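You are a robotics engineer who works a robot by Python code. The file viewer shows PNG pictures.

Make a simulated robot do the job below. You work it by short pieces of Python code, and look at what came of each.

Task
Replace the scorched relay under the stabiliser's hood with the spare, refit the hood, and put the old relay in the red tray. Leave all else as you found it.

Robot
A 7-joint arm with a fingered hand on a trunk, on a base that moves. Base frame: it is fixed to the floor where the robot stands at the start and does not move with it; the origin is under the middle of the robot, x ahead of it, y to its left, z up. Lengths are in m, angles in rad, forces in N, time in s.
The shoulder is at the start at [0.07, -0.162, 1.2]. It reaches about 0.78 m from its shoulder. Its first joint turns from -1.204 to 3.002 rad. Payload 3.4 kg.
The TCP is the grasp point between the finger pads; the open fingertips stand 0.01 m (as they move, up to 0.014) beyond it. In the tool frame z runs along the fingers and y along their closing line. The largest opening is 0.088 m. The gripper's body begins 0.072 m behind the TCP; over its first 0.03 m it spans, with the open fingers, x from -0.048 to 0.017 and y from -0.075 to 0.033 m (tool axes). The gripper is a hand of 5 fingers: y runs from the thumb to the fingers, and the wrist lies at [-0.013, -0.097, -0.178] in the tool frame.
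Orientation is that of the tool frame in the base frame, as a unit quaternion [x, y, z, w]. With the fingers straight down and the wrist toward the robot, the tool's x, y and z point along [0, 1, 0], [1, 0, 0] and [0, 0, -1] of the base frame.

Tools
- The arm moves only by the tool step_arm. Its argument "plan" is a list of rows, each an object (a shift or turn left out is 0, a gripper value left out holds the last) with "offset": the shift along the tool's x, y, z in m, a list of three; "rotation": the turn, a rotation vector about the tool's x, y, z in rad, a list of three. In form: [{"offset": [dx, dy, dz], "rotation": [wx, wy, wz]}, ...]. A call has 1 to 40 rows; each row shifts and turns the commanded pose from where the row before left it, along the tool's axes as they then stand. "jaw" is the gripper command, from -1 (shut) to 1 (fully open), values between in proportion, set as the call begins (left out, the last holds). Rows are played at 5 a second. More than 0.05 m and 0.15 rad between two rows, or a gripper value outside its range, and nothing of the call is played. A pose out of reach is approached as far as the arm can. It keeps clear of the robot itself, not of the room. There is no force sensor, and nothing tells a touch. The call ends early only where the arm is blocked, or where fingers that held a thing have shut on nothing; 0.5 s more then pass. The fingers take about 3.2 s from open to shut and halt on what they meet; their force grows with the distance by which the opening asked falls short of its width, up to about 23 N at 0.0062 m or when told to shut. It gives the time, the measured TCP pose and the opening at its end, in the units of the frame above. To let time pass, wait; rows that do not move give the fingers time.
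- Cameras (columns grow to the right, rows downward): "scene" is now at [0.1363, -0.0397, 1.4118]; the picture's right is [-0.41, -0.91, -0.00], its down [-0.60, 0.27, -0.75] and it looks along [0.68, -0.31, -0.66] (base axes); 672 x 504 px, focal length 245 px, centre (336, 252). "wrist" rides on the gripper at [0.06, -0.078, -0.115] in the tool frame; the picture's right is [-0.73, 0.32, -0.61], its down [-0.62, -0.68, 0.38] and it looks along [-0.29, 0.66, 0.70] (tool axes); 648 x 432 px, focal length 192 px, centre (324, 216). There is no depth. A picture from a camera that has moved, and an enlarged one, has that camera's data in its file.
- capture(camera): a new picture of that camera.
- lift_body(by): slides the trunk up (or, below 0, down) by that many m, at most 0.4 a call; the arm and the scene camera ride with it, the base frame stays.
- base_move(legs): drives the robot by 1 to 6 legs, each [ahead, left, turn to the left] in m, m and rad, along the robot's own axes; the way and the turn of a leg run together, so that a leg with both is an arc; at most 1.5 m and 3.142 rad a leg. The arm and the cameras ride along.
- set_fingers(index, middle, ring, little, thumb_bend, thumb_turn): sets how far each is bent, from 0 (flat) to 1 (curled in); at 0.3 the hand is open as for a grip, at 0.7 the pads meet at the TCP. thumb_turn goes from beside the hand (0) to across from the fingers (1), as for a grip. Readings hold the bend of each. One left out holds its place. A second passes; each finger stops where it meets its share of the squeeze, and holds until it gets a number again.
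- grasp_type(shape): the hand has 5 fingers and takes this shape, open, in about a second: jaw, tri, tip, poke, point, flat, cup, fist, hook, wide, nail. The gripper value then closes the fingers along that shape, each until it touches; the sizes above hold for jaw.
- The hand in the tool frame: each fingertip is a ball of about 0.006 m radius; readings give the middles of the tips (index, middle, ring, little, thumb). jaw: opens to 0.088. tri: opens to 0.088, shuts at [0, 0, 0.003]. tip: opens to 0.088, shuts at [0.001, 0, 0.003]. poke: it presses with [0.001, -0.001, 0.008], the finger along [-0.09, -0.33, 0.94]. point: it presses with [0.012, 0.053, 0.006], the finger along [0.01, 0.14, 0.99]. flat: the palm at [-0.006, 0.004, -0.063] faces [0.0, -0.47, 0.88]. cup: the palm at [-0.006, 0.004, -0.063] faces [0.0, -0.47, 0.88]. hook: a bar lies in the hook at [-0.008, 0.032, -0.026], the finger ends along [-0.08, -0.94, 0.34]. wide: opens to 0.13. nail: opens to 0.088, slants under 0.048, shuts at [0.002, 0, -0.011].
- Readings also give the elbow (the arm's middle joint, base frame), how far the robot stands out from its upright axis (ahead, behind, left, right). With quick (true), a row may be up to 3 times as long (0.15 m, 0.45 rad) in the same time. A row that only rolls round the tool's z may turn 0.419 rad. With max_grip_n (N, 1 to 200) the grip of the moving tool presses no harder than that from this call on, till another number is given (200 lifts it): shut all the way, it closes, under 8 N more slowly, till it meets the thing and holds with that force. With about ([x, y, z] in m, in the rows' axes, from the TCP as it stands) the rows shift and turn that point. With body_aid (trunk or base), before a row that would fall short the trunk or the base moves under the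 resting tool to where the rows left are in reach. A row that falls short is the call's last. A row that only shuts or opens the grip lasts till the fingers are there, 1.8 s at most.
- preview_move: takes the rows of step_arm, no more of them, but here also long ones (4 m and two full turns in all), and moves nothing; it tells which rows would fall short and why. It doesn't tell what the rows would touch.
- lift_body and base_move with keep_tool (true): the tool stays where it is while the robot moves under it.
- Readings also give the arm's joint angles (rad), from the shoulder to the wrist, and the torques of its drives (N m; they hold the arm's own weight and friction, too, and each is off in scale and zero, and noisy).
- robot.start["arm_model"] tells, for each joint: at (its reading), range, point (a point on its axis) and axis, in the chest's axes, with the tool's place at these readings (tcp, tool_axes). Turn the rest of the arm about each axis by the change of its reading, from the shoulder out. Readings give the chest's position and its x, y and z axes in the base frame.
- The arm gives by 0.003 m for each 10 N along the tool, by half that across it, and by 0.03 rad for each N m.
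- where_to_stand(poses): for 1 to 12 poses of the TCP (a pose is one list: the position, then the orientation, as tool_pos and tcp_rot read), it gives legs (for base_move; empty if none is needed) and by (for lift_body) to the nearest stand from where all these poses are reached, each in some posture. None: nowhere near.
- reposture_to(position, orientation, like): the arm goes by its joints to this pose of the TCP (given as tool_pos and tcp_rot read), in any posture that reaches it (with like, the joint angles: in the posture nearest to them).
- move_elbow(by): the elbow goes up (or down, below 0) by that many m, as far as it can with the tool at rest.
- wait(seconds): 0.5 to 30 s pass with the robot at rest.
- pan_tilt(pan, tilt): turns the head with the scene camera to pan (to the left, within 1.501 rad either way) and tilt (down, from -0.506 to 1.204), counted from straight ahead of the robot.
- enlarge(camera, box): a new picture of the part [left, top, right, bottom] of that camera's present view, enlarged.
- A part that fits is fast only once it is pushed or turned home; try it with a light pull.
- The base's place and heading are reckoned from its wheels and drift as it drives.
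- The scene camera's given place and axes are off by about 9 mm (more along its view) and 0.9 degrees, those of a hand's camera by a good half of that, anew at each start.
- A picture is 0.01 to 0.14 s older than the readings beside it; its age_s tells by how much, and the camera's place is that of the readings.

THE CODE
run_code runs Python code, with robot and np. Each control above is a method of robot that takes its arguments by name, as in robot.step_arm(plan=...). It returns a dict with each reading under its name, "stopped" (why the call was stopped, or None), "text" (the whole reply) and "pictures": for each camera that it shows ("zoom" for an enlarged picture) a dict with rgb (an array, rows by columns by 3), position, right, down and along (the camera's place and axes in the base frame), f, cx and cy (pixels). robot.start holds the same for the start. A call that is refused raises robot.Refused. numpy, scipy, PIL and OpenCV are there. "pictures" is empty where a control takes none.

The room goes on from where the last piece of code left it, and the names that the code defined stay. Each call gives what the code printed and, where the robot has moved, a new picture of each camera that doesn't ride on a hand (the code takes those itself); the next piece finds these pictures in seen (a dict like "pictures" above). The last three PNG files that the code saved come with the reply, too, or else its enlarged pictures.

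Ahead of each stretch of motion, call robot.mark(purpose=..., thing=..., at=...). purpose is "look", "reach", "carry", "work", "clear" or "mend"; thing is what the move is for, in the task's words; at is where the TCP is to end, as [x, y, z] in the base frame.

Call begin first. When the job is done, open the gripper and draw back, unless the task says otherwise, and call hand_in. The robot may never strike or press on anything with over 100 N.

Request:
begin()

```text
The code runs in /workdir/runs/start0.
time: 0.0
tool_pos: [0.3919, 0.0502, 1.1497]
tcp_rot: [0.707, 0.707, 0.001, -0.001]
width: 0.0879
shape: jaw
bend: [0.3, 0.3, 0.3, 0.3, 0.3, 0.97]
fingertips: [[0.0055, 0.049, 0.0024], [-0.0089, 0.0494, 0.0031], [-0.023, 0.0497, 0.0003], [-0.036, 0.0481, -0.0161], [-0.0002, -0.05, 0.0013]]
joint angles: [2.265, 0.265, -1.744, 2.136, -1.616, 1.41, -1.271]
joint torques: [12.35, 1.9, 4.9, -2.06, -0.47, 0.14, 0.05]
elbow: [0.3067, -0.2147, 1.3915]
trunk travel left (down, up): [-0.686, 0.254]
robot x, y, heading: [-0.0019, 0.0036, -0.002]
stands out: [0.456, 0.261, 0.261, 0.28]
chest position: [0.001, -0.0016, 1.2001]
chest axes: [[1.0, 0.0, -0.0006], [0.0, 1.0, 0.0009], [0.0006, -0.0009, 1.0]]
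head pan, tilt: [-0.422, 0.721]
at 0 s; pictures: scene
```

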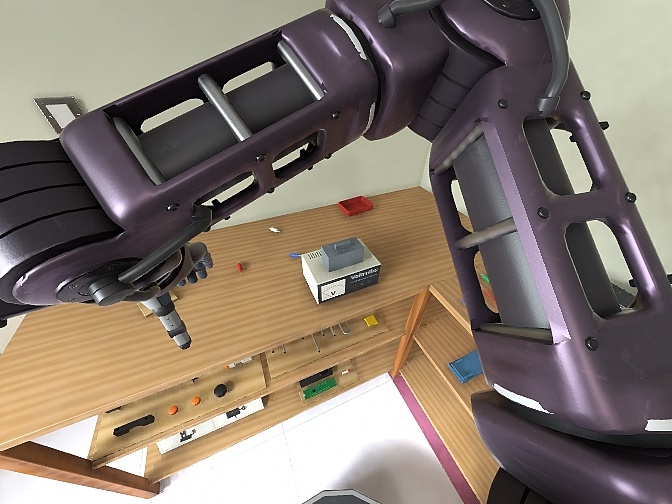

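```python
from PIL import Image
import json
print(robot.start.keys())
print(robot.start['arm_model'])
def save(p,name):
    Image.fromarray(np.asarray(p['rgb']).astype(np.uint8)).save(name)
r=robot.enlarge(camera='scene',box=[270,180,410,320]); z=r['pictures']['zoom']; save(z,'a.png')
print({k:v for k,v in z.items() if k!='rgb'}, z['rgb'].shape)
r=robot.enlarge(camera='scene',box=[110,200,320,350]); z=r['pictures']['zoom']; save(z,'b.png')
r=robot.capture(camera='wrist'); z=r['pictures']['wrist']; save(z,'c.png')
print({k:v for k,v in z.items() if k!='rgb'}, z['rgb'].shape)
```

```text
dict_keys(['stopped', 'text', 'time', 'tool_pos', 'tcp_rot', 'width', 'shape', 'bend', 'fingertips', 'joint angles', 'joint torques', 'elbow', 'trunk travel left (down, up)', 'robot x, y, heading', 'stands out', 'chest position', 'chest axes', 'head pan, tilt', 'pictures', 'arm_model'])
{'at': [2.26561, 0.26477, -1.74358, 2.13628, -1.61635, 1.40988, -1.27025], 'range': [[-1.15192, 2.96706], [-0.40143, 2.56563], [-2.56563, 2.56563], [0.03491, 2.51327], [-2.86234, 2.86234], [-1.41372, 1.41372], [-3.00197, 3.00197]], 'point': [[0.0693, -0.094, 0.0001], [0.0693, -0.1606, 0.0002], [0.1379, -0.1848, 0.0575], [0.307, -0.2141, 0.1922], [0.3181, -0.1271, 0.1822], [0.2937, 0.0402, 0.1282], [0.3269, 0.0402, 0.0843]], 'axis': [[0.0, -1.0, 0.0009], [0.6408, -0.0007, -0.7677], [0.741, -0.2611, 0.6187], [-0.5967, 0.1666, 0.785], [-0.137, 0.9427, -0.3042], [-0.7627, -0.2964, -0.5749], [0.602, -0.0002, -0.7985]], 'slides': [False, False, False, False, False, False, False], 'tcp': [0.3907, 0.0528, -0.0496], 'tool_axes': [[-0.0001, 1.0, -0.0004], [1.0, 0.0001, 0.0003], [0.0003, -0.0004, -1.0]]}
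{'position': array([ 0.1363, -0.0397,  1.4118]), 'right': array([-4.105e-01, -9.119e-01, -6.000e-04]), 'down': array([-0.6023,  0.2716, -0.7506]), 'along': array([ 0.6846, -0.3078, -0.6607]), 'f': 881.1, 'cx': 321.6, 'cy': 259.2, 'age_s': 0.044} (504, 672, 3)
{'position': array([0.314 , 0.1109, 1.2656]), 'right': array([ 0.3234, -0.7267,  0.6061]), 'down': array([-0.6815, -0.6232, -0.3837]), 'along': array([ 0.6565, -0.2889, -0.6968]), 'f': 191.5, 'cx': 324.0, 'cy': 216.0, 'age_s': 0.045} (432, 648, 3)
at 0 s; pictures: a.png, b.png, c.png
```

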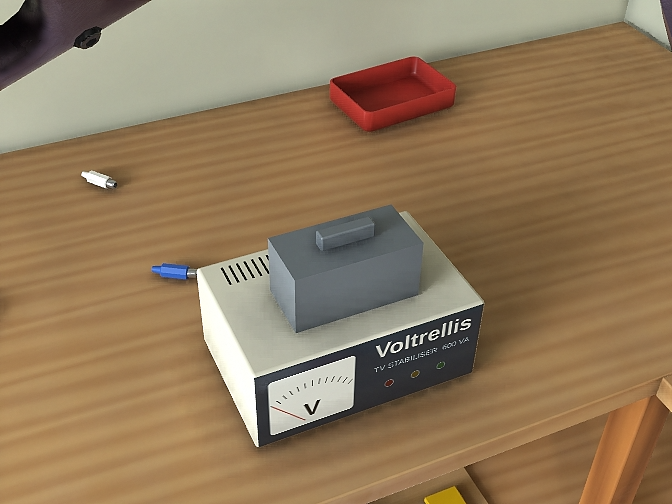

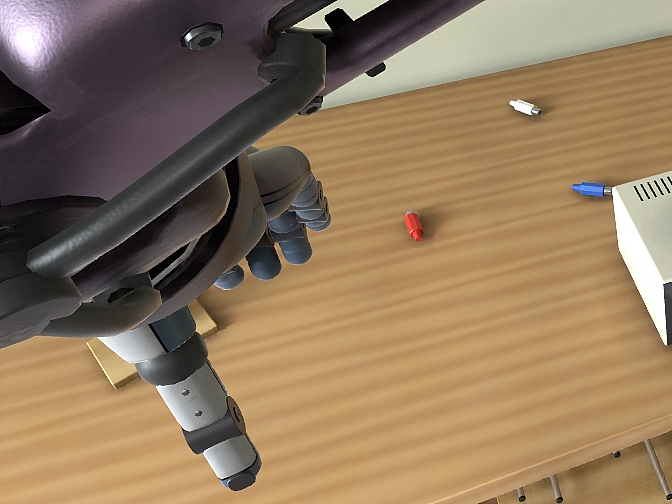

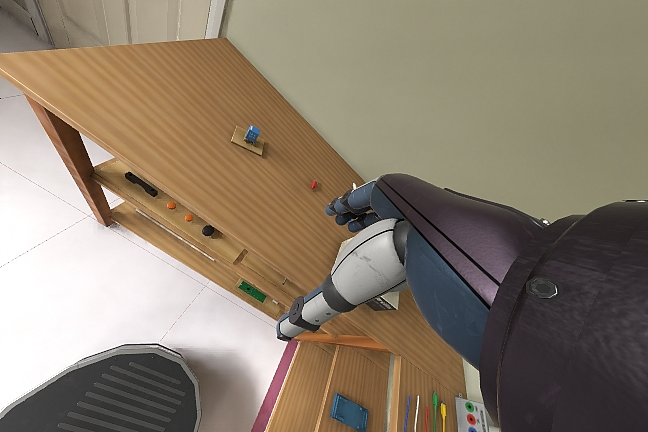

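```python
P={}
def zoom(cam,box,name):
    r=robot.enlarge(camera=cam,box=box); z=r['pictures']['zoom']; save(z,name+'.png'); P[name]=z; return z
def cap(cam,name):
    r=robot.capture(camera=cam); z=r['pictures'][cam]; save(z,name+'.png'); P[name]=z; return z
def ray(p,u,v):
    d=np.array(p['along'])+np.array(p['right'])*(u-p['cx'])/p['f']+np.array(p['down'])*(v-p['cy'])/p['f']
    return np.array(p['position']),d/np.linalg.norm(d)
def onz(p,u,v,z):
    o,d=ray(p,u,v); return o+d*(z-o[2])/d[2]
def tri(*obs):
    A=np.zeros((3,3));b=np.zeros(3);R=[]
    for p,u,v in obs:
        o,d=ray(p,u,v);M=np.eye(3)-np.outer(d,d);A+=M;b+=M@o;R.append((o,M))
    x=np.linalg.solve(A,b)
    return x,[float(np.linalg.norm(M@(x-o))) for o,M in R]
def proj(p,X):
    d=np.array(X)-p['position'];w=d@p['along']
    return np.array([p['cx']+p['f']*(d@p['right'])/w,p['cy']+p['f']*(d@p['down'])/w])
np.set_printoptions(precision=4,suppress=True)
cap('scene','s0');cap('wrist','w0')
zoom('wrist',[220,110,328,200],'w0a')
zoom('scene',[290,225,402,309],'s0a')
zoom('wrist',[300,200,440,330],'w0b')
```

```text
at 0 s; pictures: w0a.png, s0a.png, w0b.png
```

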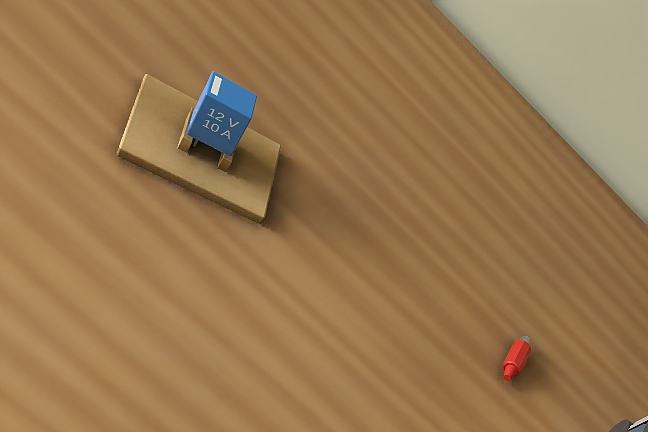

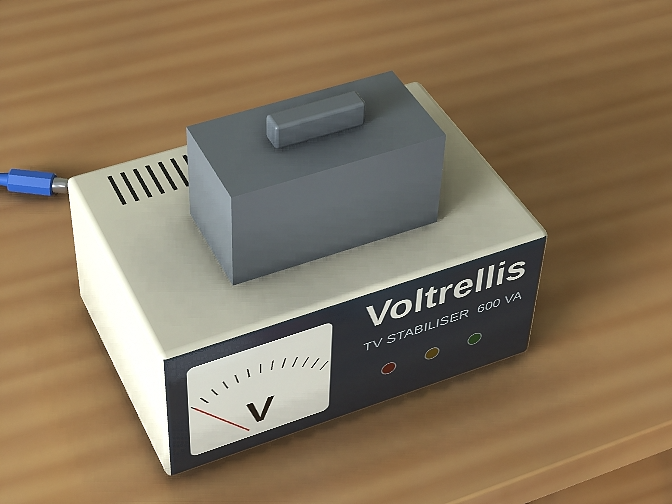

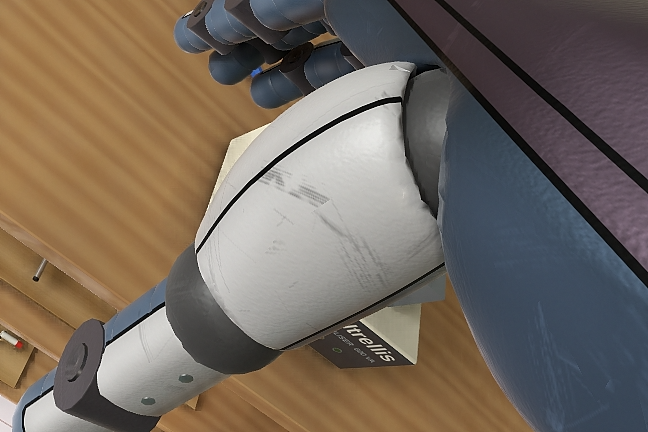

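```python
zoom('scene',[120,245,260,350],'s0b')
zoom('scene',[300,170,412,254],'s0c')
zoom('wrist',[195,100,303,172],'w0c')
print(tri((P['s0a'],546,235),(P['w0b'],417,365)))
```

```text
(array([ 0.5639, -0.38  ,  0.8992]), [0.0018164557828172457, 0.0018164557828171074])
at 0 s; pictures: s0b.png, s0c.png, w0c.png
```

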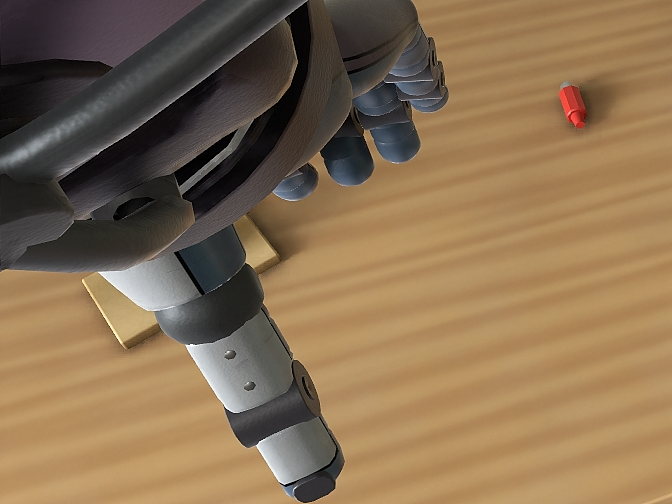

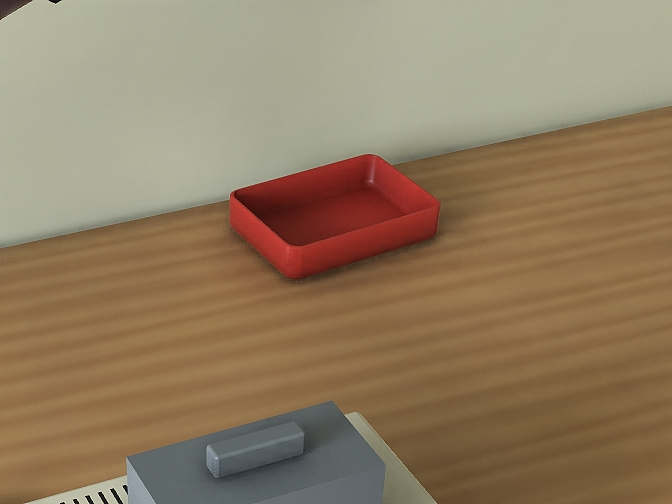

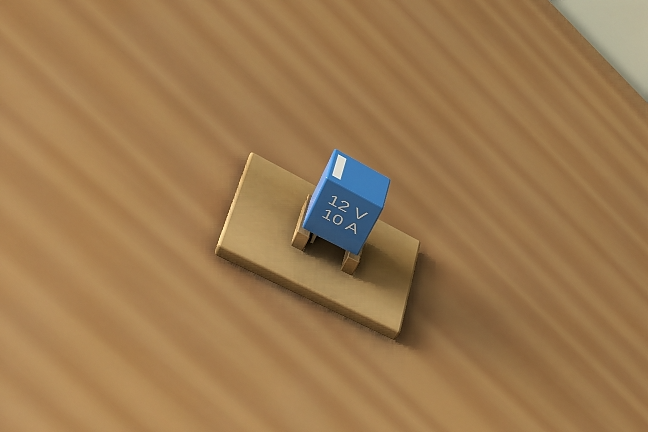

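```python
print('plug tip',tri((P['s0b'],581,126),(P['w0a'],507,379)))
print('block FL',tri((P['s0b'],125,344),(P['w0c'],216,249)))
print('block FR',tri((P['s0b'],279,256),(P['w0c'],398,333)))
print('block BL',tri((P['s0b'],83,280),(P['w0c'],251,153)))
s=P['s0a']
for zt in (0.89,0.90,0.91):
    print(zt,[onz(s,*q,zt) for q in [(166,358),(546,235),(418,82),(69,179)]])
# vertical edges
def zat(p,u,v,xy):
    o,d=ray(p,u,v);t=((np.array(xy[:2])-o[:2])@d[:2])/(d[:2]@d[:2]);return o+t*d
c=onz(s,166,358,0.9);print('bottom',zat(s,172,476,c))
c=onz(s,234,285,0.9);print('hood FL',c,zat(s,231,196,c))
c2=onz(s,438,220,0.9);print('hood FR',c2,zat(s,445,134,c2))
zt=zat(s,231,196,c)[2]
print([onz(s,*q,zt) for q in [(231,196),(445,134),(393,71),(187,126)]])
print([onz(s,*q,zt) for q in [(277,149),(364,123)]])
c=onz(s,277,149,zt);print(zat(s,276,126,c)); zh=zat(s,276,126,c)[2]
print([onz(s,*q,zh) for q in [(276,126),(364,101),(356,91),(267,115)]])
```

```text
plug tip (array([0.7702, 0.0138, 0.8406]), [0.0010751213160958564, 0.0010751213160961146])
block FL (array([0.6564, 0.2495, 0.8856]), [0.0021051969069450747, 0.0021051969069450084])
block FR (array([0.7071, 0.1863, 0.8659]), [0.0017699527283570702, 0.001769952728357003])
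block BL (array([0.6907, 0.264 , 0.9052]), [0.0013618563074787387, 0.0013618563074789404])
0.89 [array([ 0.5718, -0.1791,  0.89  ]), array([ 0.5692, -0.385 ,  0.89  ]), array([ 0.7068, -0.3855,  0.89  ]), array([ 0.7097, -0.177 ,  0.89  ])]
0.9 [array([ 0.5634, -0.1764,  0.9   ]), array([ 0.5609, -0.3784,  0.9   ]), array([ 0.6959, -0.3789,  0.9   ]), array([ 0.6987, -0.1744,  0.9   ])]
0.91 [array([ 0.5551, -0.1737,  0.91  ]), array([ 0.5526, -0.3718,  0.91  ]), array([ 0.6849, -0.3722,  0.91  ]), array([ 0.6877, -0.1717,  0.91  ])]
bottom [ 0.5639 -0.175   0.8115]
hood FL [ 0.5932 -0.2229  0.9   ] [ 0.5932 -0.2227  0.9583]
hood FR [ 0.5926 -0.3345  0.9   ] [ 0.593  -0.3339  0.9568]
[array([ 0.5932, -0.2227,  0.9583]), array([ 0.5915, -0.3329,  0.9583]), array([ 0.6452, -0.333 ,  0.9583]), array([ 0.6477, -0.2227,  0.9583])]
[array([ 0.6145, -0.2552,  0.9583]), array([ 0.6147, -0.3013,  0.9583])]
[ 0.6147 -0.2548  0.9725]
[array([ 0.6147, -0.2548,  0.9725]), array([ 0.6143, -0.3005,  0.9725]), array([ 0.6227, -0.3004,  0.9725]), array([ 0.6237, -0.2542,  0.9725])]
at 0 s; pictures: none, as the robot has not moved
```

```python
s=P['s0']
for zt in (0.81,0.83):
    print('z',zt)
    print('front edge',[onz(s,*q,zt) for q in [(0,440),(200,362),(430,284)]])
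    print('back edge',[onz(s,*q,zt) for q in [(250,223),(420,186)]])
    print('side bench edge',[onz(s,*q,zt) for q in [(433,285),(470,322)]])
    print('tray',[onz(P['s0c'],*q,zt+0.025) for q in [(228,193),(296,249),(443,205),(373,152)]], onz(P['s0c'],294,279,zt))
    print('block',[onz(P['w0c'],*q,zt+0.01) for q in [(216,249),(398,333),(420,240),(251,153)]])
    print('block s',[onz(P['s0b'],*q,zt+0.01) for q in [(125,344),(279,256),(83,280)]])
    print('relay top',[onz(P['w0c'],*q,zt+0.06) for q in [(324,178),(382,207),(389,177),(336,149)]])
    print('plugs',[onz(s,*q,zt+0.006) for q in [(239,267),(274,230),(295,255)]])
qd=[0.7071,0.7071,0,0]
for ps in ([[0.62,-0.278,0.965]+qd,[0.62,-0.278,1.06]+qd,[0.62,-0.278,0.92]+qd,[0.62,-0.05,0.88]+qd],[[0.75,0.25,0.86]+qd],[[0.95,-0.48,0.86]+qd]):
    print(robot.where_to_stand(poses=ps)['text'])
zoom('scene',[330,250,560,504],'s0d')
zoom('scene',[0,300,340,504],'s0e')
```

```text
z 0.81
front edge [array([0.5186, 0.5214, 0.81  ]), array([0.5235, 0.154 , 0.81  ]), array([ 0.4916, -0.5333,  0.81  ])]
back edge [array([ 1.0842, -0.0602,  0.81  ]), array([ 1.0632, -0.9508,  0.81  ])]
side bench edge [array([ 0.4842, -0.5392,  0.81  ]), array([ 0.3339, -0.541 ,  0.81  ])]
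tray [array([ 1.0493, -0.4606,  0.835 ]), array([ 0.9554, -0.4723,  0.835 ]), array([ 0.9653, -0.6028,  0.835 ]), array([ 1.0604, -0.5943,  0.835 ])] [ 0.9544 -0.4711  0.81  ]
block [array([0.7187, 0.2732, 0.82  ]), array([0.755 , 0.1949, 0.82  ]), array([0.8182, 0.222 , 0.82  ]), array([0.7821, 0.3004, 0.82  ])]
block s [array([0.7181, 0.2855, 0.82  ]), array([0.7524, 0.2051, 0.82  ]), array([0.7816, 0.3147, 0.82  ])]
relay top [array([0.749 , 0.2547, 0.87  ]), array([0.7609, 0.2308, 0.87  ]), array([0.7801, 0.2395, 0.87  ]), array([0.7693, 0.2621, 0.87  ])]
plugs [array([0.8197, 0.0196, 0.816 ]), array([ 0.9829, -0.1413,  0.816 ]), array([ 0.7999, -0.1746,  0.816 ])]
z 0.83
front edge [array([0.5059, 0.5028, 0.83  ]), array([0.5106, 0.1475, 0.83  ]), array([ 0.4798, -0.5169,  0.83  ])]
back edge [array([ 1.0527, -0.0596,  0.83  ]), array([ 1.0324, -0.9205,  0.83  ])]
side bench edge [array([ 0.4727, -0.5226,  0.83  ]), array([ 0.3273, -0.5243,  0.83  ])]
tray [array([ 1.0176, -0.446 ,  0.855 ]), array([ 0.927 , -0.4573,  0.855 ]), array([ 0.9365, -0.5833,  0.855 ]), array([ 1.0283, -0.575 ,  0.855 ])] [ 0.9272 -0.4568  0.83  ]
block [array([0.7005, 0.2659, 0.84  ]), array([0.7352, 0.1911, 0.84  ]), array([0.7955, 0.2171, 0.84  ]), array([0.7611, 0.2919, 0.84  ])]
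block s [array([0.6984, 0.2745, 0.84  ]), array([0.7316, 0.1968, 0.84  ]), array([0.7598, 0.3027, 0.84  ])]
relay top [array([0.7271, 0.2475, 0.89  ]), array([0.7383, 0.2247, 0.89  ]), array([0.7565, 0.233 , 0.89  ]), array([0.7463, 0.2545, 0.89  ])]
plugs [array([0.7968, 0.0176, 0.836 ]), array([ 0.9545, -0.1379,  0.836 ]), array([ 0.7776, -0.1701,  0.836 ])]
legs: [[0.075, 0.0, 0.0]]
by: 0.0
legs: [[0.225, 0.225, 0.0]]
by: 0.0
legs: [[0.225, -0.3, 0.0], [0.0, 0.0, 0.524]]
by: -0.1
at 0 s; pictures: scene, s0d.png, s0e.png
```

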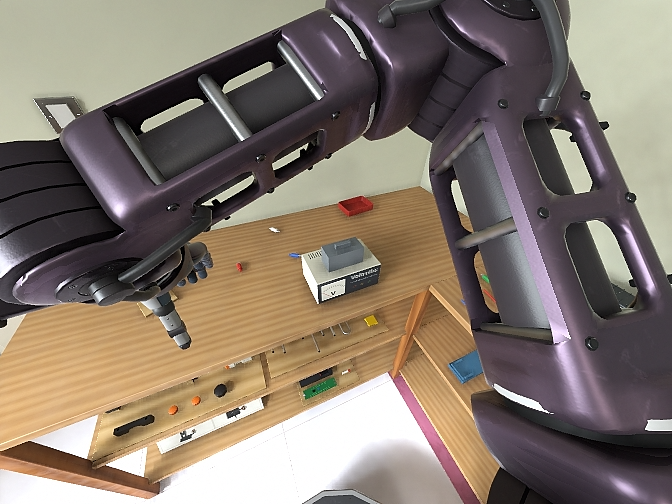

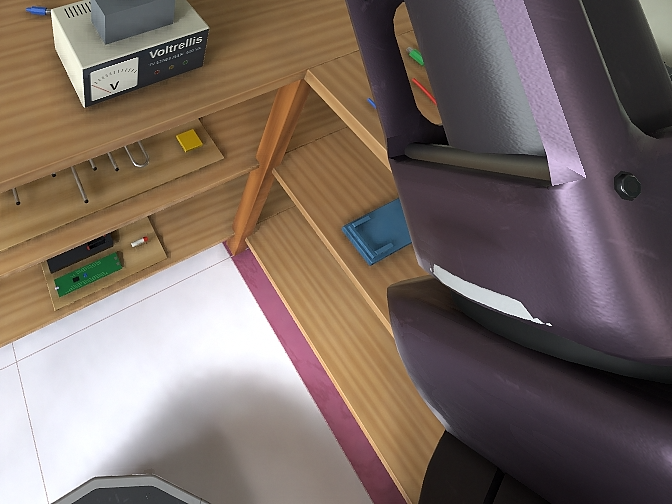

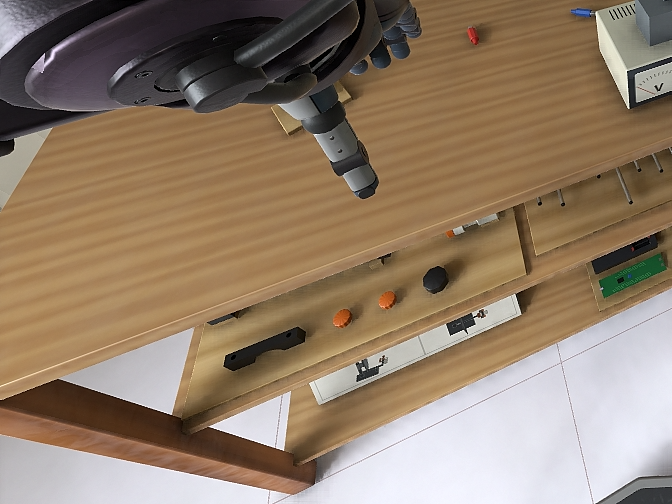

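```python
from scipy.spatial.transform import Rotation as Rot, Slerp
from scipy.optimize import least_squares
AM=robot.start['arm_model']
q0=np.array(AM['at']);rng=np.array(AM['range']);pts=np.array(AM['point']);axs=np.array(AM['axis']);axs/=np.linalg.norm(axs,axis=1)[:,None]
def fk(q):
    R=np.eye(3);t=np.zeros(3);J=[]
    for i in range(7):
        J.append(R@pts[i]+t)
        Ri=Rot.from_rotvec(axs[i]*(q[i]-q0[i])).as_matrix();ti=pts[i]-Ri@pts[i]
        t=R@ti+t;R=R@Ri
    return R@np.array(AM['tcp'])+t,R@np.array(AM['tool_axes']).T,np.array(J)
RD=np.array([[0,1,0],[1,0,0],[0,0,-1.]]).T
def Rz(a): return Rot.from_euler('z',a).as_matrix()
def Rdown(yaw,pitch=0): return Rz(yaw)@Rot.from_euler('y',-pitch).as_matrix()@RD
def ik(p,R,stand,seed=None,n=12):
    bx,by,h,cz=stand
    pc=Rz(-h)@(np.array(p)-[bx,by,cz]);Rc=Rz(-h)@R
    mid=rng.mean(1);half=(rng[:,1]-rng[:,0])/2;out=[]
    rs=np.random.RandomState(0)
    for k in range(n):
        s=seed if (seed is not None and k==0) else mid+half*rs.uniform(-.7,.7,7)
        def f(q):
            a,b,_=fk(q);return np.r_[(a-pc)*10,Rot.from_matrix(b@Rc.T).as_rotvec()*2,0.02*((q-mid)/half)**3]
        r=least_squares(f,np.clip(s,rng[:,0]+1e-3,rng[:,1]-1e-3),bounds=(rng[:,0],rng[:,1]),max_nfev=60)
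        out.append((r.cost,np.linalg.norm(r.fun[:6]),r.x))
    out.sort(key=lambda x:x[0]);c,e,q=out[0]
    return q,e,Rz(h)@fk(q)[2][3]+[bx,by,cz]
for stand in [(0.16,0.1,0,1.2),(0.16,0.05,0.2,1.2),(0.17,0.14,0,1.2)]:
    print(stand)
    for nm,p,y in [('hood',(0.615,-0.277,0.966),0),('hoodup',(0.615,-0.277,1.05),0),('park',(0.62,-0.03,0.88),0),('relay',(0.62,-0.3,0.93),0),('spare',(0.76,0.245,0.86),0.43),('spareup',(0.76,0.245,0.96),0.43)]:
        q,e,el=ik(p,Rdown(y),stand,n=4);print(' ',nm,q.round(2),round(e,4),el.round(2))
```

```text
(0.16, 0.1, 0, 1.2)
  hood [ 0.84  1.51 -1.01  1.93  1.15 -0.85  0.56] 0.0001 [ 0.27 -0.37  1.18]
  hoodup [-0.15  1.86  0.    1.95  1.46 -0.74  0.55] 0.0 [ 0.27 -0.36  1.28]
  park [ 1.38  0.86 -1.89  2.14  0.51 -1.19  1.6 ] 0.0003 [ 0.45 -0.28  1.15]
  relay [ 0.69  1.48 -0.95  1.81  1.15 -0.74  0.48] 0.0 [ 0.27 -0.37  1.17]
  spare [ 1.2  -0.08 -1.52  0.89  0.81 -0.88  0.75] 0.0002 [ 0.51 -0.01  1.09]
  spareup [ 1.49 -0.02 -1.68  1.08  1.07 -0.96  0.86] 0.0001 [ 0.54 -0.03  1.17]
(0.16, 0.05, 0.2, 1.2)
  hood [ 0.48  1.84 -0.9   2.13  0.97 -0.63  0.99] 0.0001 [ 0.31 -0.39  1.26]
  hoodup [ 0.57  1.95 -0.74  2.14  1.34 -0.76  0.75] 0.0001 [ 0.28 -0.39  1.29]
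  park [ 1.43  0.94 -2.    2.24  0.48 -1.3   1.81] 0.0005 [ 0.5  -0.28  1.16]
  relay [ 0.42  1.79 -0.96  2.02  0.89 -0.51  0.99] 0.0001 [ 0.32 -0.39  1.25]
  spare [ 1.23  0.06 -1.55  0.97  0.78 -0.92  0.92] 0.0001 [ 0.54 -0.03  1.1 ]
  spareup [ 1.53  0.12 -1.74  1.15  1.06 -0.99  1.01] 0.0001 [ 0.56 -0.04  1.18]
(0.17, 0.14, 0, 1.2)
  hood [ 0.26  1.6  -0.48  1.85  1.3  -0.74  0.4 ] 0.0 [ 0.27 -0.33  1.2 ]
  hoodup [ 0.08  1.82 -0.22  1.86  1.57 -0.76  0.33] 0.0 [ 0.26 -0.32  1.27]
  park [ 1.25  1.02 -1.75  2.17  0.5  -1.16  1.46] 0.0003 [ 0.41 -0.27  1.14]
  relay [ 0.47  1.53 -0.75  1.72  1.32 -0.66  0.28] 0.0 [ 0.27 -0.33  1.18]
  spare [ 1.22  0.08 -1.57  1.12  0.79 -0.91  0.84] 0.0001 [ 0.53 -0.02  1.09]
  spareup [ 1.52  0.13 -1.73  1.29  1.06 -0.96  0.94] 0.0001 [ 0.55 -0.03  1.18]
at 0 s; pictures: none, as the robot has not moved
```

```python
robot.mark(purpose='reach',thing="stabiliser's hood",at=[0.552,0.16,1.15])
r=robot.base_move(legs=[[0.16,0.11,0]]);print(r['text']);last=r
cap('scene','s1');cap('wrist','w1')
def zoomat(cam,X,name,half=None):
    p=robot.capture(camera=cam)['pictures'][cam];u,v=proj(p,X)
    W,H=(672,504) if cam=='scene' else (648,432)
    hw=half or W/12;hh=hw*H/W
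    u=np.clip(u,hw,W-hw);v=np.clip(v,hh,H-hh)
    return zoom(cam,[int(round(u-hw)),int(round(v-hh)),int(round(u-hw))+int(2*hw),int(round(v-hh))+int(2*hh)],name)
zoomat('scene',[0.62,-0.277,0.91],'s1a')
zoomat('scene',[0.99,-0.53,0.82],'s1c')
zoomat('wrist',[0.76,0.245,0.85],'w1c')
```

```text
time: 2.0
tool_pos: [0.5589, 0.1646, 1.1486]
tcp_rot: [0.706, 0.708, 0.0, -0.002]
width: 0.0879
shape: jaw
bend: [0.3, 0.3, 0.3, 0.3, 0.3, 0.97]
fingertips: [[0.0055, 0.049, 0.0024], [-0.0089, 0.0494, 0.0031], [-0.023, 0.0497, 0.0003], [-0.036, 0.0481, -0.0161], [-0.0002, -0.05, 0.0013]]
joint angles: [2.264, 0.264, -1.744, 2.135, -1.616, 1.408, -1.271]
joint torques: [11.94, 1.5, 5.36, -1.73, -0.43, 0.11, 0.07]
elbow: [0.477, -0.1034, 1.3917]
trunk travel left (down, up): [-0.686, 0.254]
robot x, y, heading: [0.1685, 0.115, 0.002]
stands out: [0.457, 0.261, 0.261, 0.279]
chest position: [0.1686, 0.1114, 1.2004]
chest axes: [[1.0, 0.0042, -0.0013], [-0.0042, 1.0, 0.0004], [0.0013, -0.0004, 1.0]]
head pan, tilt: [-0.422, 0.721]
at 2 s; pictures: scene, s1a.png, s1c.png, w1c.png
```

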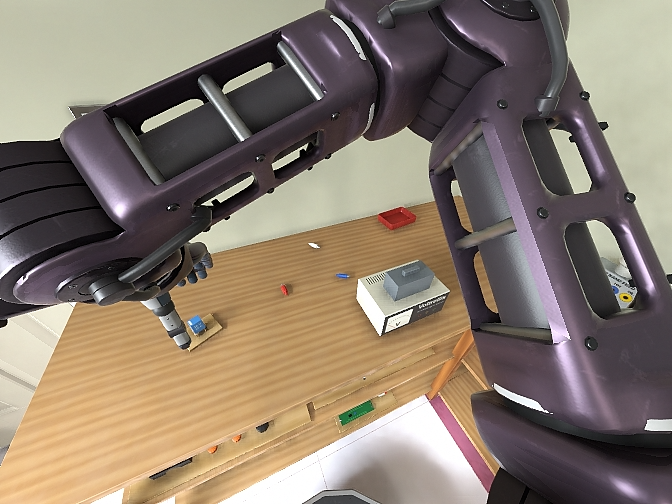

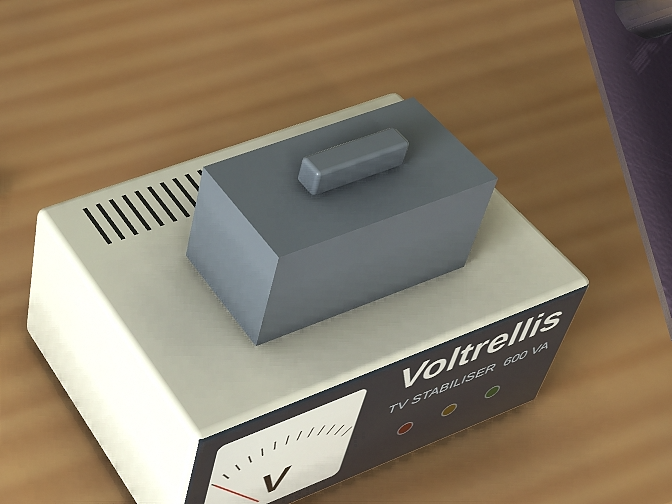

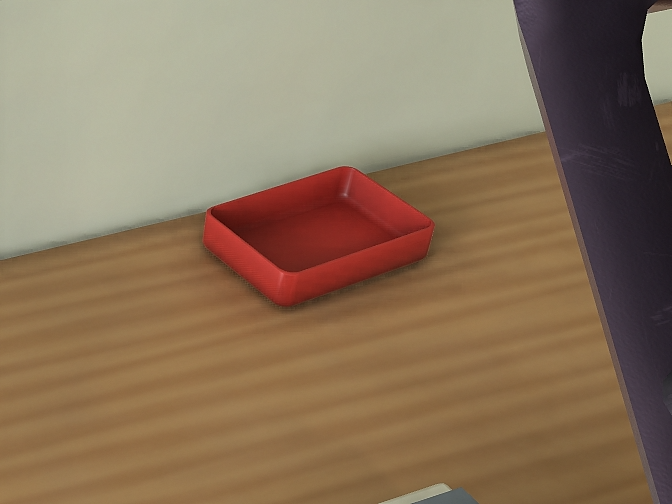

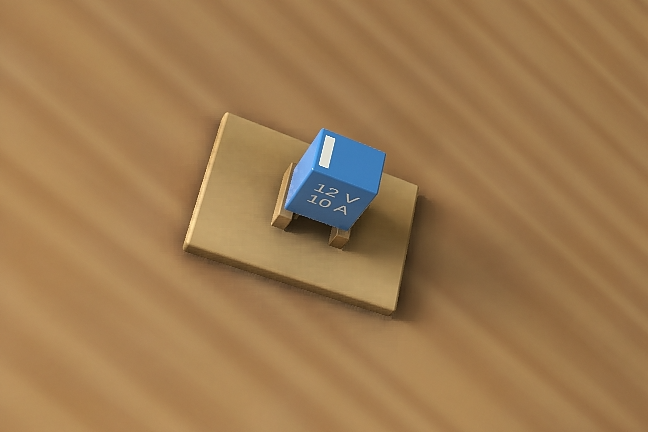

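```python
for nm,a,b in [('hFLt',(231,196),(279,258)),('hFRt',(445,134),(497,180)),('hBRt',(393,71),(415,97)),('hBLt',(187,126),(203,168)),('hFLb',(234,285),(257,346)),('hFRb',(438,220),(464,265)),('led r',(388,368),(405,429)),('led g',(475,339),(492,392)),('caseFL',(166,358),(201,438))]:
    print(nm,tri((P['s0a'],*a),(P['s1a'],*b)))
for nm,a,b in [('tFL',(296,249),(285,275)),('tBR',(373,152),(348,165)),('tFLb',(294,279),(281,307))]:
    print(nm,tri((P['s0c'],*a),(P['s1c'],*b)))
for nm,a,b in [('bFL',(216,249),(183,247)),('bFR',(398,333),(393,312)),('bBR',(420,240),(418,186)),('bBL',(251,153),(227,112)),('rFL',(324,178),(311,169)),('rFR',(382,207),(377,194)),('rBR',(389,177),(385,152)),('rBL',(336,149),(323,128))]:
    print(nm,tri((P['w0c'],*a),(P['w1c'],*b)))
zoomat('scene',[0.76,0.245,0.85],'s1b')
zoomat('wrist',[0.6,-0.277,0.9],'w1b',half=81)
Image.open('w1.png').save('w1.png')
```

```text
hFLt (array([ 0.6007, -0.2258,  0.9514]), [0.00037305909714435, 0.0003730590971444226])
hFRt (array([ 0.6003, -0.3386,  0.9497]), [0.00016011863235418255, 0.0001601186323542091])
hBRt (array([ 0.6571, -0.3402,  0.9486]), [0.0008242881839669341, 0.0008242881839669827])
hBLt (array([ 0.6581, -0.2266,  0.9494]), [0.00030569379508952135, 0.00030569379508943554])
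hFLb (array([ 0.6008, -0.2263,  0.8922]), [0.0006911501181103685, 0.0006911501181104762])
hFRb (array([ 0.6018, -0.3406,  0.8903]), [0.0005483982905091538, 0.0005483982905090348])
led r (array([ 0.5691, -0.2981,  0.8297]), [0.000628807261795003, 0.0006288072617949151])
led g (array([ 0.5701, -0.3508,  0.8269]), [0.0007101542385689, 0.0007101542385686925])
caseFL (array([ 0.572 , -0.1795,  0.8905]), [0.000685433703471519, 0.000685433703471596])
tFL (array([ 0.9939, -0.4927,  0.8081]), [0.0002147564801044908, 0.00021475648010464227])
tBR (array([ 1.0854, -0.6093,  0.8195]), [0.00016472578048948002, 0.00016472578048899158])
tFLb (array([ 0.9859, -0.4878,  0.7869]), [0.000127659899882347, 0.00012765989988234162])
bFL (array([0.7415, 0.2813, 0.7957]), [0.0010019780746388749, 0.0010019780746387476])
bFR (array([0.7766, 0.1981, 0.7992]), [0.0010391124385759091, 0.0010391124385758465])
bBR (array([0.84  , 0.2259, 0.8016]), [0.001057665729446973, 0.0010576657294469568])
bBL (array([0.8079, 0.3093, 0.7966]), [0.0014273878388287272, 0.0014273878388285101])
rFL (array([0.7777, 0.2627, 0.8452]), [0.0015168194702419899, 0.0015168194702418446])
rFR (array([0.7866, 0.2365, 0.8483]), [0.0013208823688220935, 0.001320882368822046])
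rBR (array([0.8065, 0.2456, 0.8487]), [0.0013129844122788455, 0.001312984412278823])
rBL (array([0.7972, 0.2703, 0.8466]), [0.0011198603738864134, 0.0011198603738865386])
at 2 s; pictures: s1b.png, w1b.png, w1.png
```

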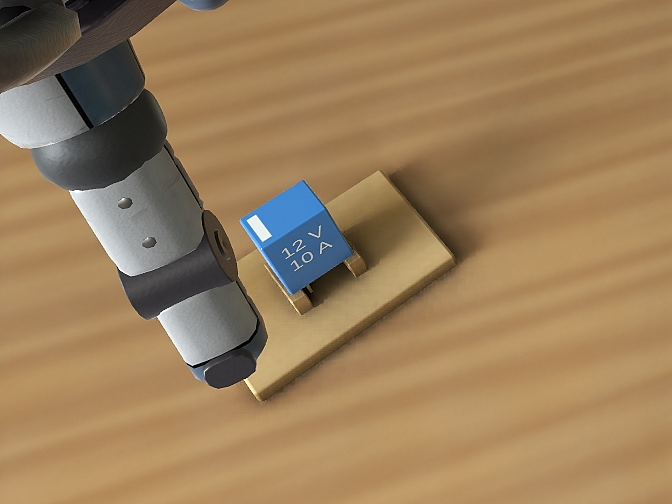

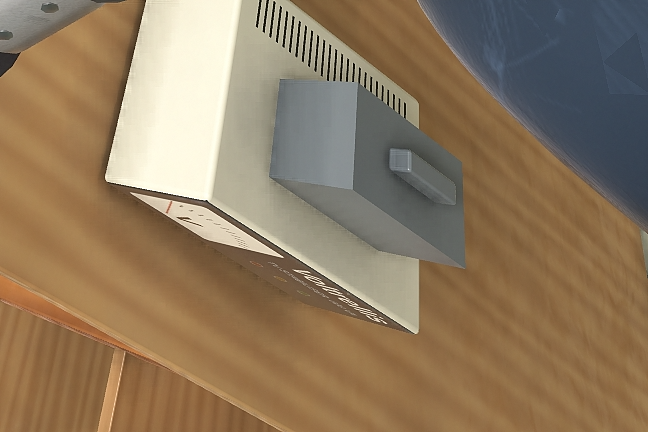

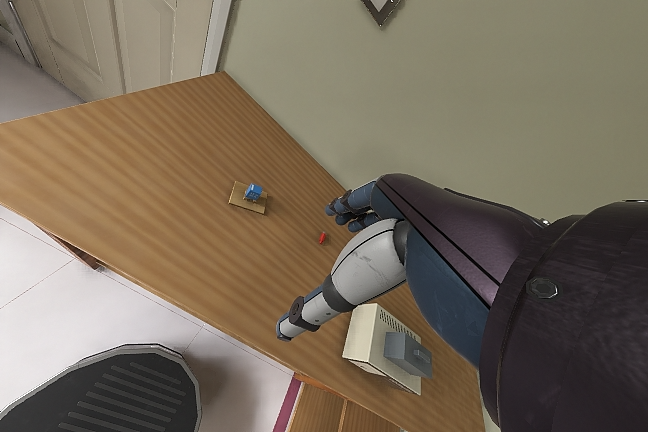

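```python
def pose(r=None):
    r=r or last
    return np.array(r['tool_pos']),Rot.from_quat(r['tcp_rot']).as_matrix()
def jaw_for(w): return float(np.clip(w/0.088*2-1,-1,1))
def mkrows(p0,R0,wps,R1,v=0.035,w=0.12,blend=0.03,rot_span=(0,1),ease=True):
    W=[np.array(p0,float)]+[np.array(x,float) for x in wps]
    path=[W[0]]
    for i in range(1,len(W)-1):
        a,b,c=W[i-1],W[i],W[i+1];la,lc=np.linalg.norm(b-a),np.linalg.norm(c-b)
        d=min(blend,la/2,lc/2);A=b+(a-b)/la*d;C=b+(c-b)/lc*d
        for t in np.linspace(0,1,10): path.append((1-t)**2*A+2*t*(1-t)*b+t*t*C)
    path.append(W[-1]);path=np.array(path)
    s=np.r_[0,np.cumsum(np.linalg.norm(np.diff(path,axis=0),axis=1))];L=s[-1]
    rv=Rot.from_matrix(R0.T@R1).as_rotvec();ang=np.linalg.norm(rv)
    k=1.34 if ease else 1
    n=int(max(1,np.ceil(k*L/v),np.ceil(k*ang/w/(rot_span[1]-rot_span[0]))))
    tt=np.linspace(0,1,n+1)
    if ease:
        g=np.linspace(0,1,401);vel=np.minimum(1,np.minimum(g,1-g)/0.25);cs=np.cumsum(vel);cs=(cs-cs[0])/(cs[-1]-cs[0]);tt=np.interp(tt,g,cs)
    rows=[];pp,RR=W[0],R0
    for t in tt[1:]:
        p=np.array([np.interp(t*L,s,path[:,j]) for j in range(3)]) if L>0 else W[0]
        f=np.clip((t-rot_span[0])/(rot_span[1]-rot_span[0]),0,1)
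        R=R0@Rot.from_rotvec(rv*f).as_matrix()
        rows.append({'offset':(RR.T@(p-pp)).tolist(),'rotation':Rot.from_matrix(RR.T@R).as_rotvec().tolist()});pp,RR=p,R
    return rows
CMD=list(pose())
LOG=[]
def brief(r):
    p,R=pose(r)
    print('stopped',r['stopped'],'pos',p,'cmd',CMD[0],'rot vs down',Rot.from_matrix(R@RD.T).as_rotvec(),'w',r['width'])
    print(' q',r['joint angles'],'tq',r['joint torques'],'elbow',r['elbow'],'chest',r['chest position']);print(' tips',r['fingertips'],'bend',r['bend'])
def go(wps,R1=None,jaw=None,preview=False,extra={},**kw):
    global last
    R1=CMD[1] if R1 is None else R1
    rows=mkrows(CMD[0],CMD[1],wps,R1,**kw)
    if preview:
        print(len(rows),robot.preview_move(plan=rows)['text']);return
    a=dict(extra)
    if jaw is not None:a['jaw']=jaw
    r=robot.step_arm(plan=rows,**a);last=r
    CMD[0]=np.array(wps[-1],float);CMD[1]=R1
    LOG.append((CMD[0].copy(),R1.copy(),{k:v for k,v in r.items() if k!='pictures'}))
    brief(r)
    if r['stopped']:print(r['text'])
    return r
print(tri((P['s1a'],279,258),(P['w1b'],353,191)),tri((P['s1a'],497,180),(P['w1b'],465,268)))
go([[0.622,-0.278,1.03]],RD,preview=True,v=0.045)
```

```text
(array([ 0.6016, -0.2259,  0.9536]), [0.0017728863617488132, 0.0017728863617485734]) (array([ 0.6013, -0.3383,  0.9521]), [0.0020963740433287176, 0.0020963740433288178])
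14 every row is in reach
fingertips at the last pose, as now bent (base frame): [[0.671, -0.272, 1.03], [0.672, -0.286, 1.029], [0.672, -0.3, 1.032], [0.67, -0.313, 1.048], [0.572, -0.277, 1.031]]
at 2 s; pictures: scene
```

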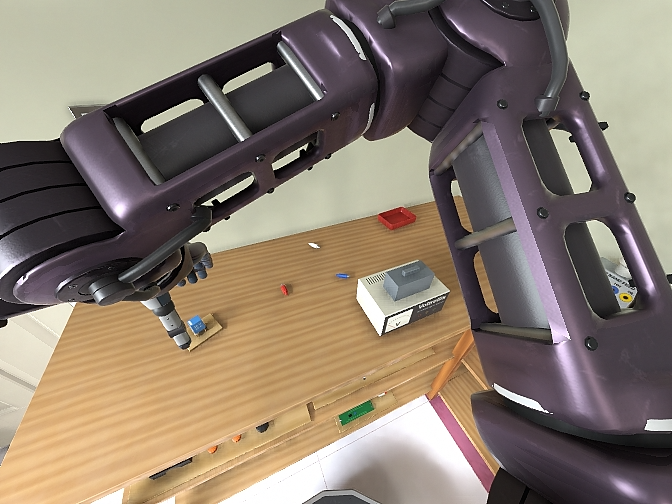

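```python
robot.mark(purpose='reach',thing="stabiliser's hood",at=[0.627,-0.28,0.963])
r=robot.grasp_type(shape='tri');last=r;brief(r)
go([[0.625,-0.279,1.02]],RD,jaw=jaw_for(0.036),v=0.045)
cap('scene','s2');cap('wrist','w2')
zoomat('scene',[0.627,-0.28,0.96],'s2a')
zoomat('wrist',[0.62,-0.27,0.93],'w2a',half=108)
```

```text
stopped None pos [0.5594 0.1641 1.1502] cmd [0.5589 0.1646 1.1486] rot vs down [0.0028 0.0028 0.0028] w 0.0864
 q [2.265, 0.264, -1.744, 2.135, -1.616, 1.408, -1.271] tq [12.3, 1.54, 4.77, -1.85, -0.5, 0.12, 0.04] elbow [0.4769, -0.1038, 1.3907] chest [0.167, 0.1102, 1.1998]
 tips [[0.0069, 0.0483, 0.0011], [-0.0073, 0.0503, 0.0029], [-0.0209, -0.0063, -0.0428], [-0.032, -0.0069, -0.046], [-0.0002, -0.05, 0.0013]] bend [0.31, 0.3, 0.92, 0.92, 0.3, 0.97]
stopped None pos [ 0.6255 -0.278   1.0208] cmd [ 0.625 -0.279  1.02 ] rot vs down [0.0028 0.0028 0.0028] w 0.0367
 q [2.089, 1.546, -2.098, 1.916, -1.829, 0.962, -2.69] tq [8.04, -8.69, 7.07, 0.34, -0.27, -0.26, 0.11] elbow [0.2729, -0.3561, 1.2044] chest [0.1675, 0.1092, 1.1991]
 tips [[0.0068, 0.0229, 0.0027], [-0.0076, 0.0241, 0.0026], [-0.0213, -0.007, -0.0462], [-0.0308, -0.006, -0.0516], [-0.0005, -0.0248, 0.0021]] bend [0.54, 0.54, 0.95, 0.96, 0.52, 1.0]
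at 7 s; pictures: scene, w2.png, s2a.png, w2a.png
```

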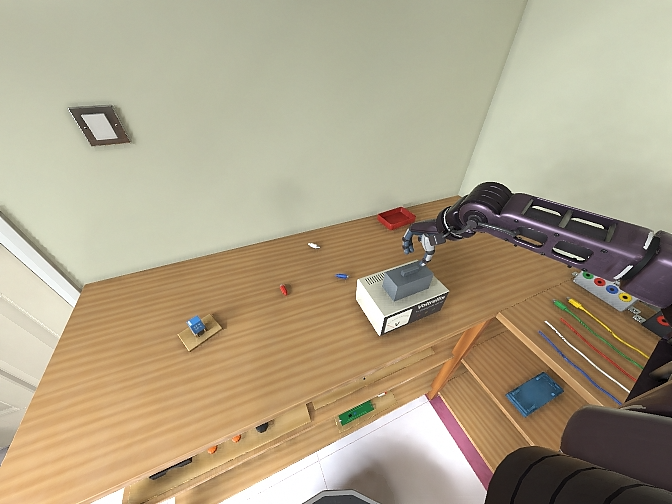

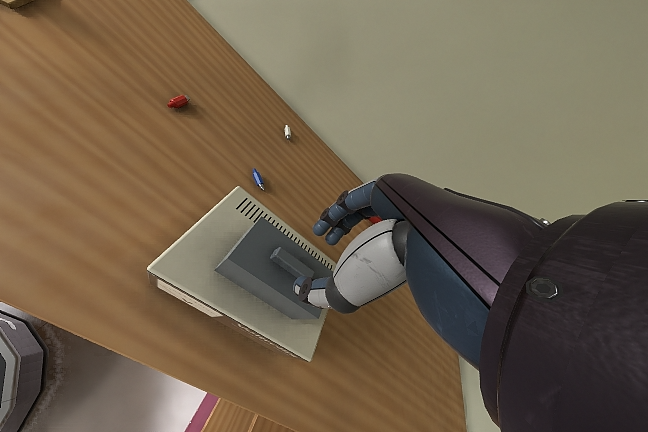

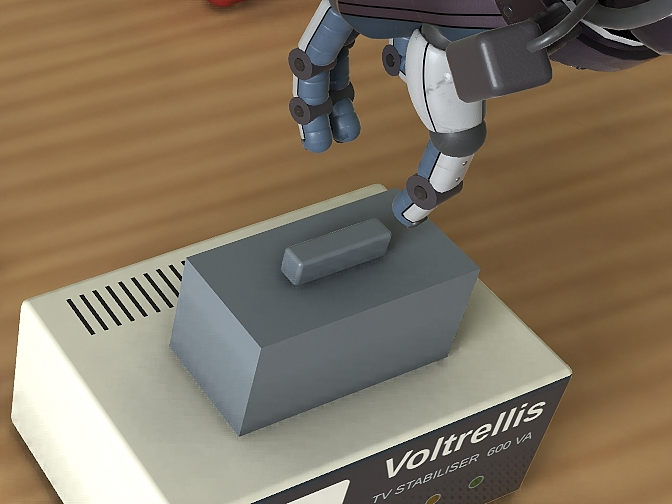

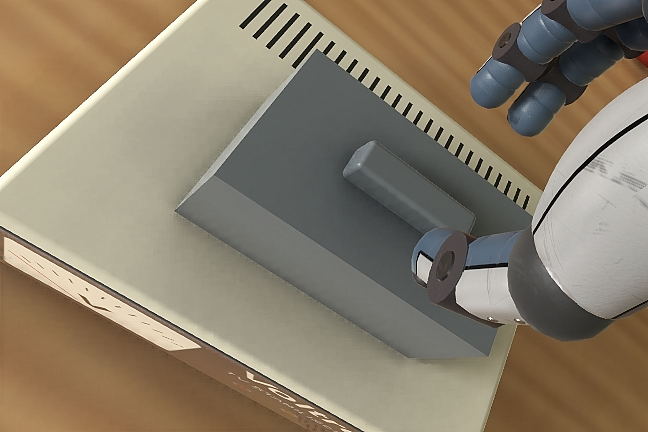

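```python
zoom('wrist',[205,208,313,280],'w2b')
zoom('wrist',[255,260,363,332],'w2c')
zoom('wrist',[150,85,312,193],'w2d')
```

```text
at 7 s; pictures: w2b.png, w2c.png, w2d.png
```

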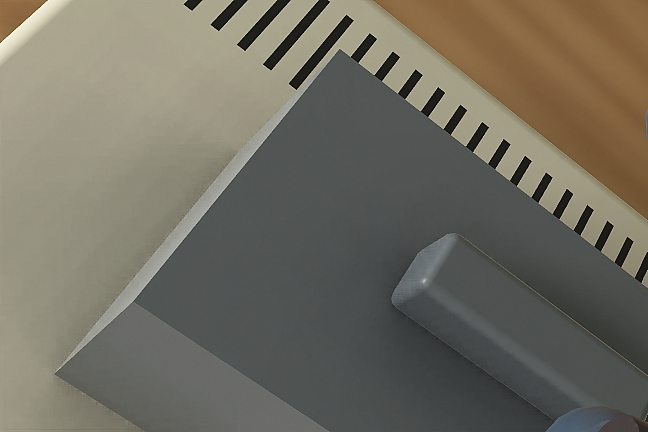

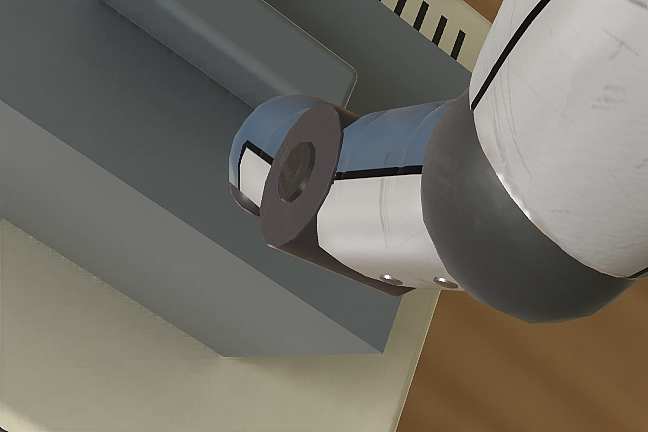

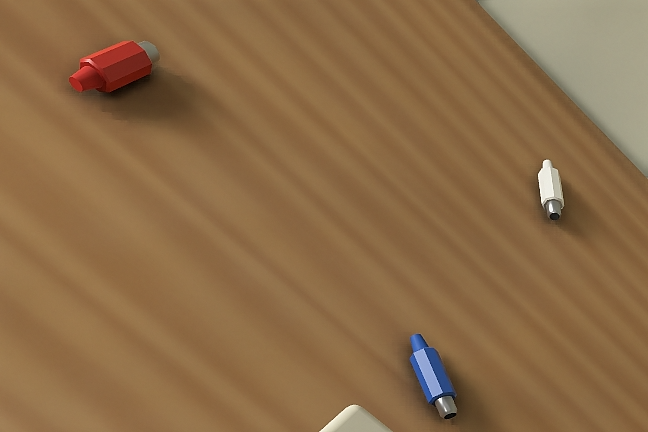

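```python
zoom('scene',[260,225,372,309],'s2d')
zoom('scene',[144,288,256,372],'s2b')
zoom('scene',[346,255,458,339],'s2c')
```

```text
at 7 s; pictures: s2d.png, s2b.png, s2c.png
```

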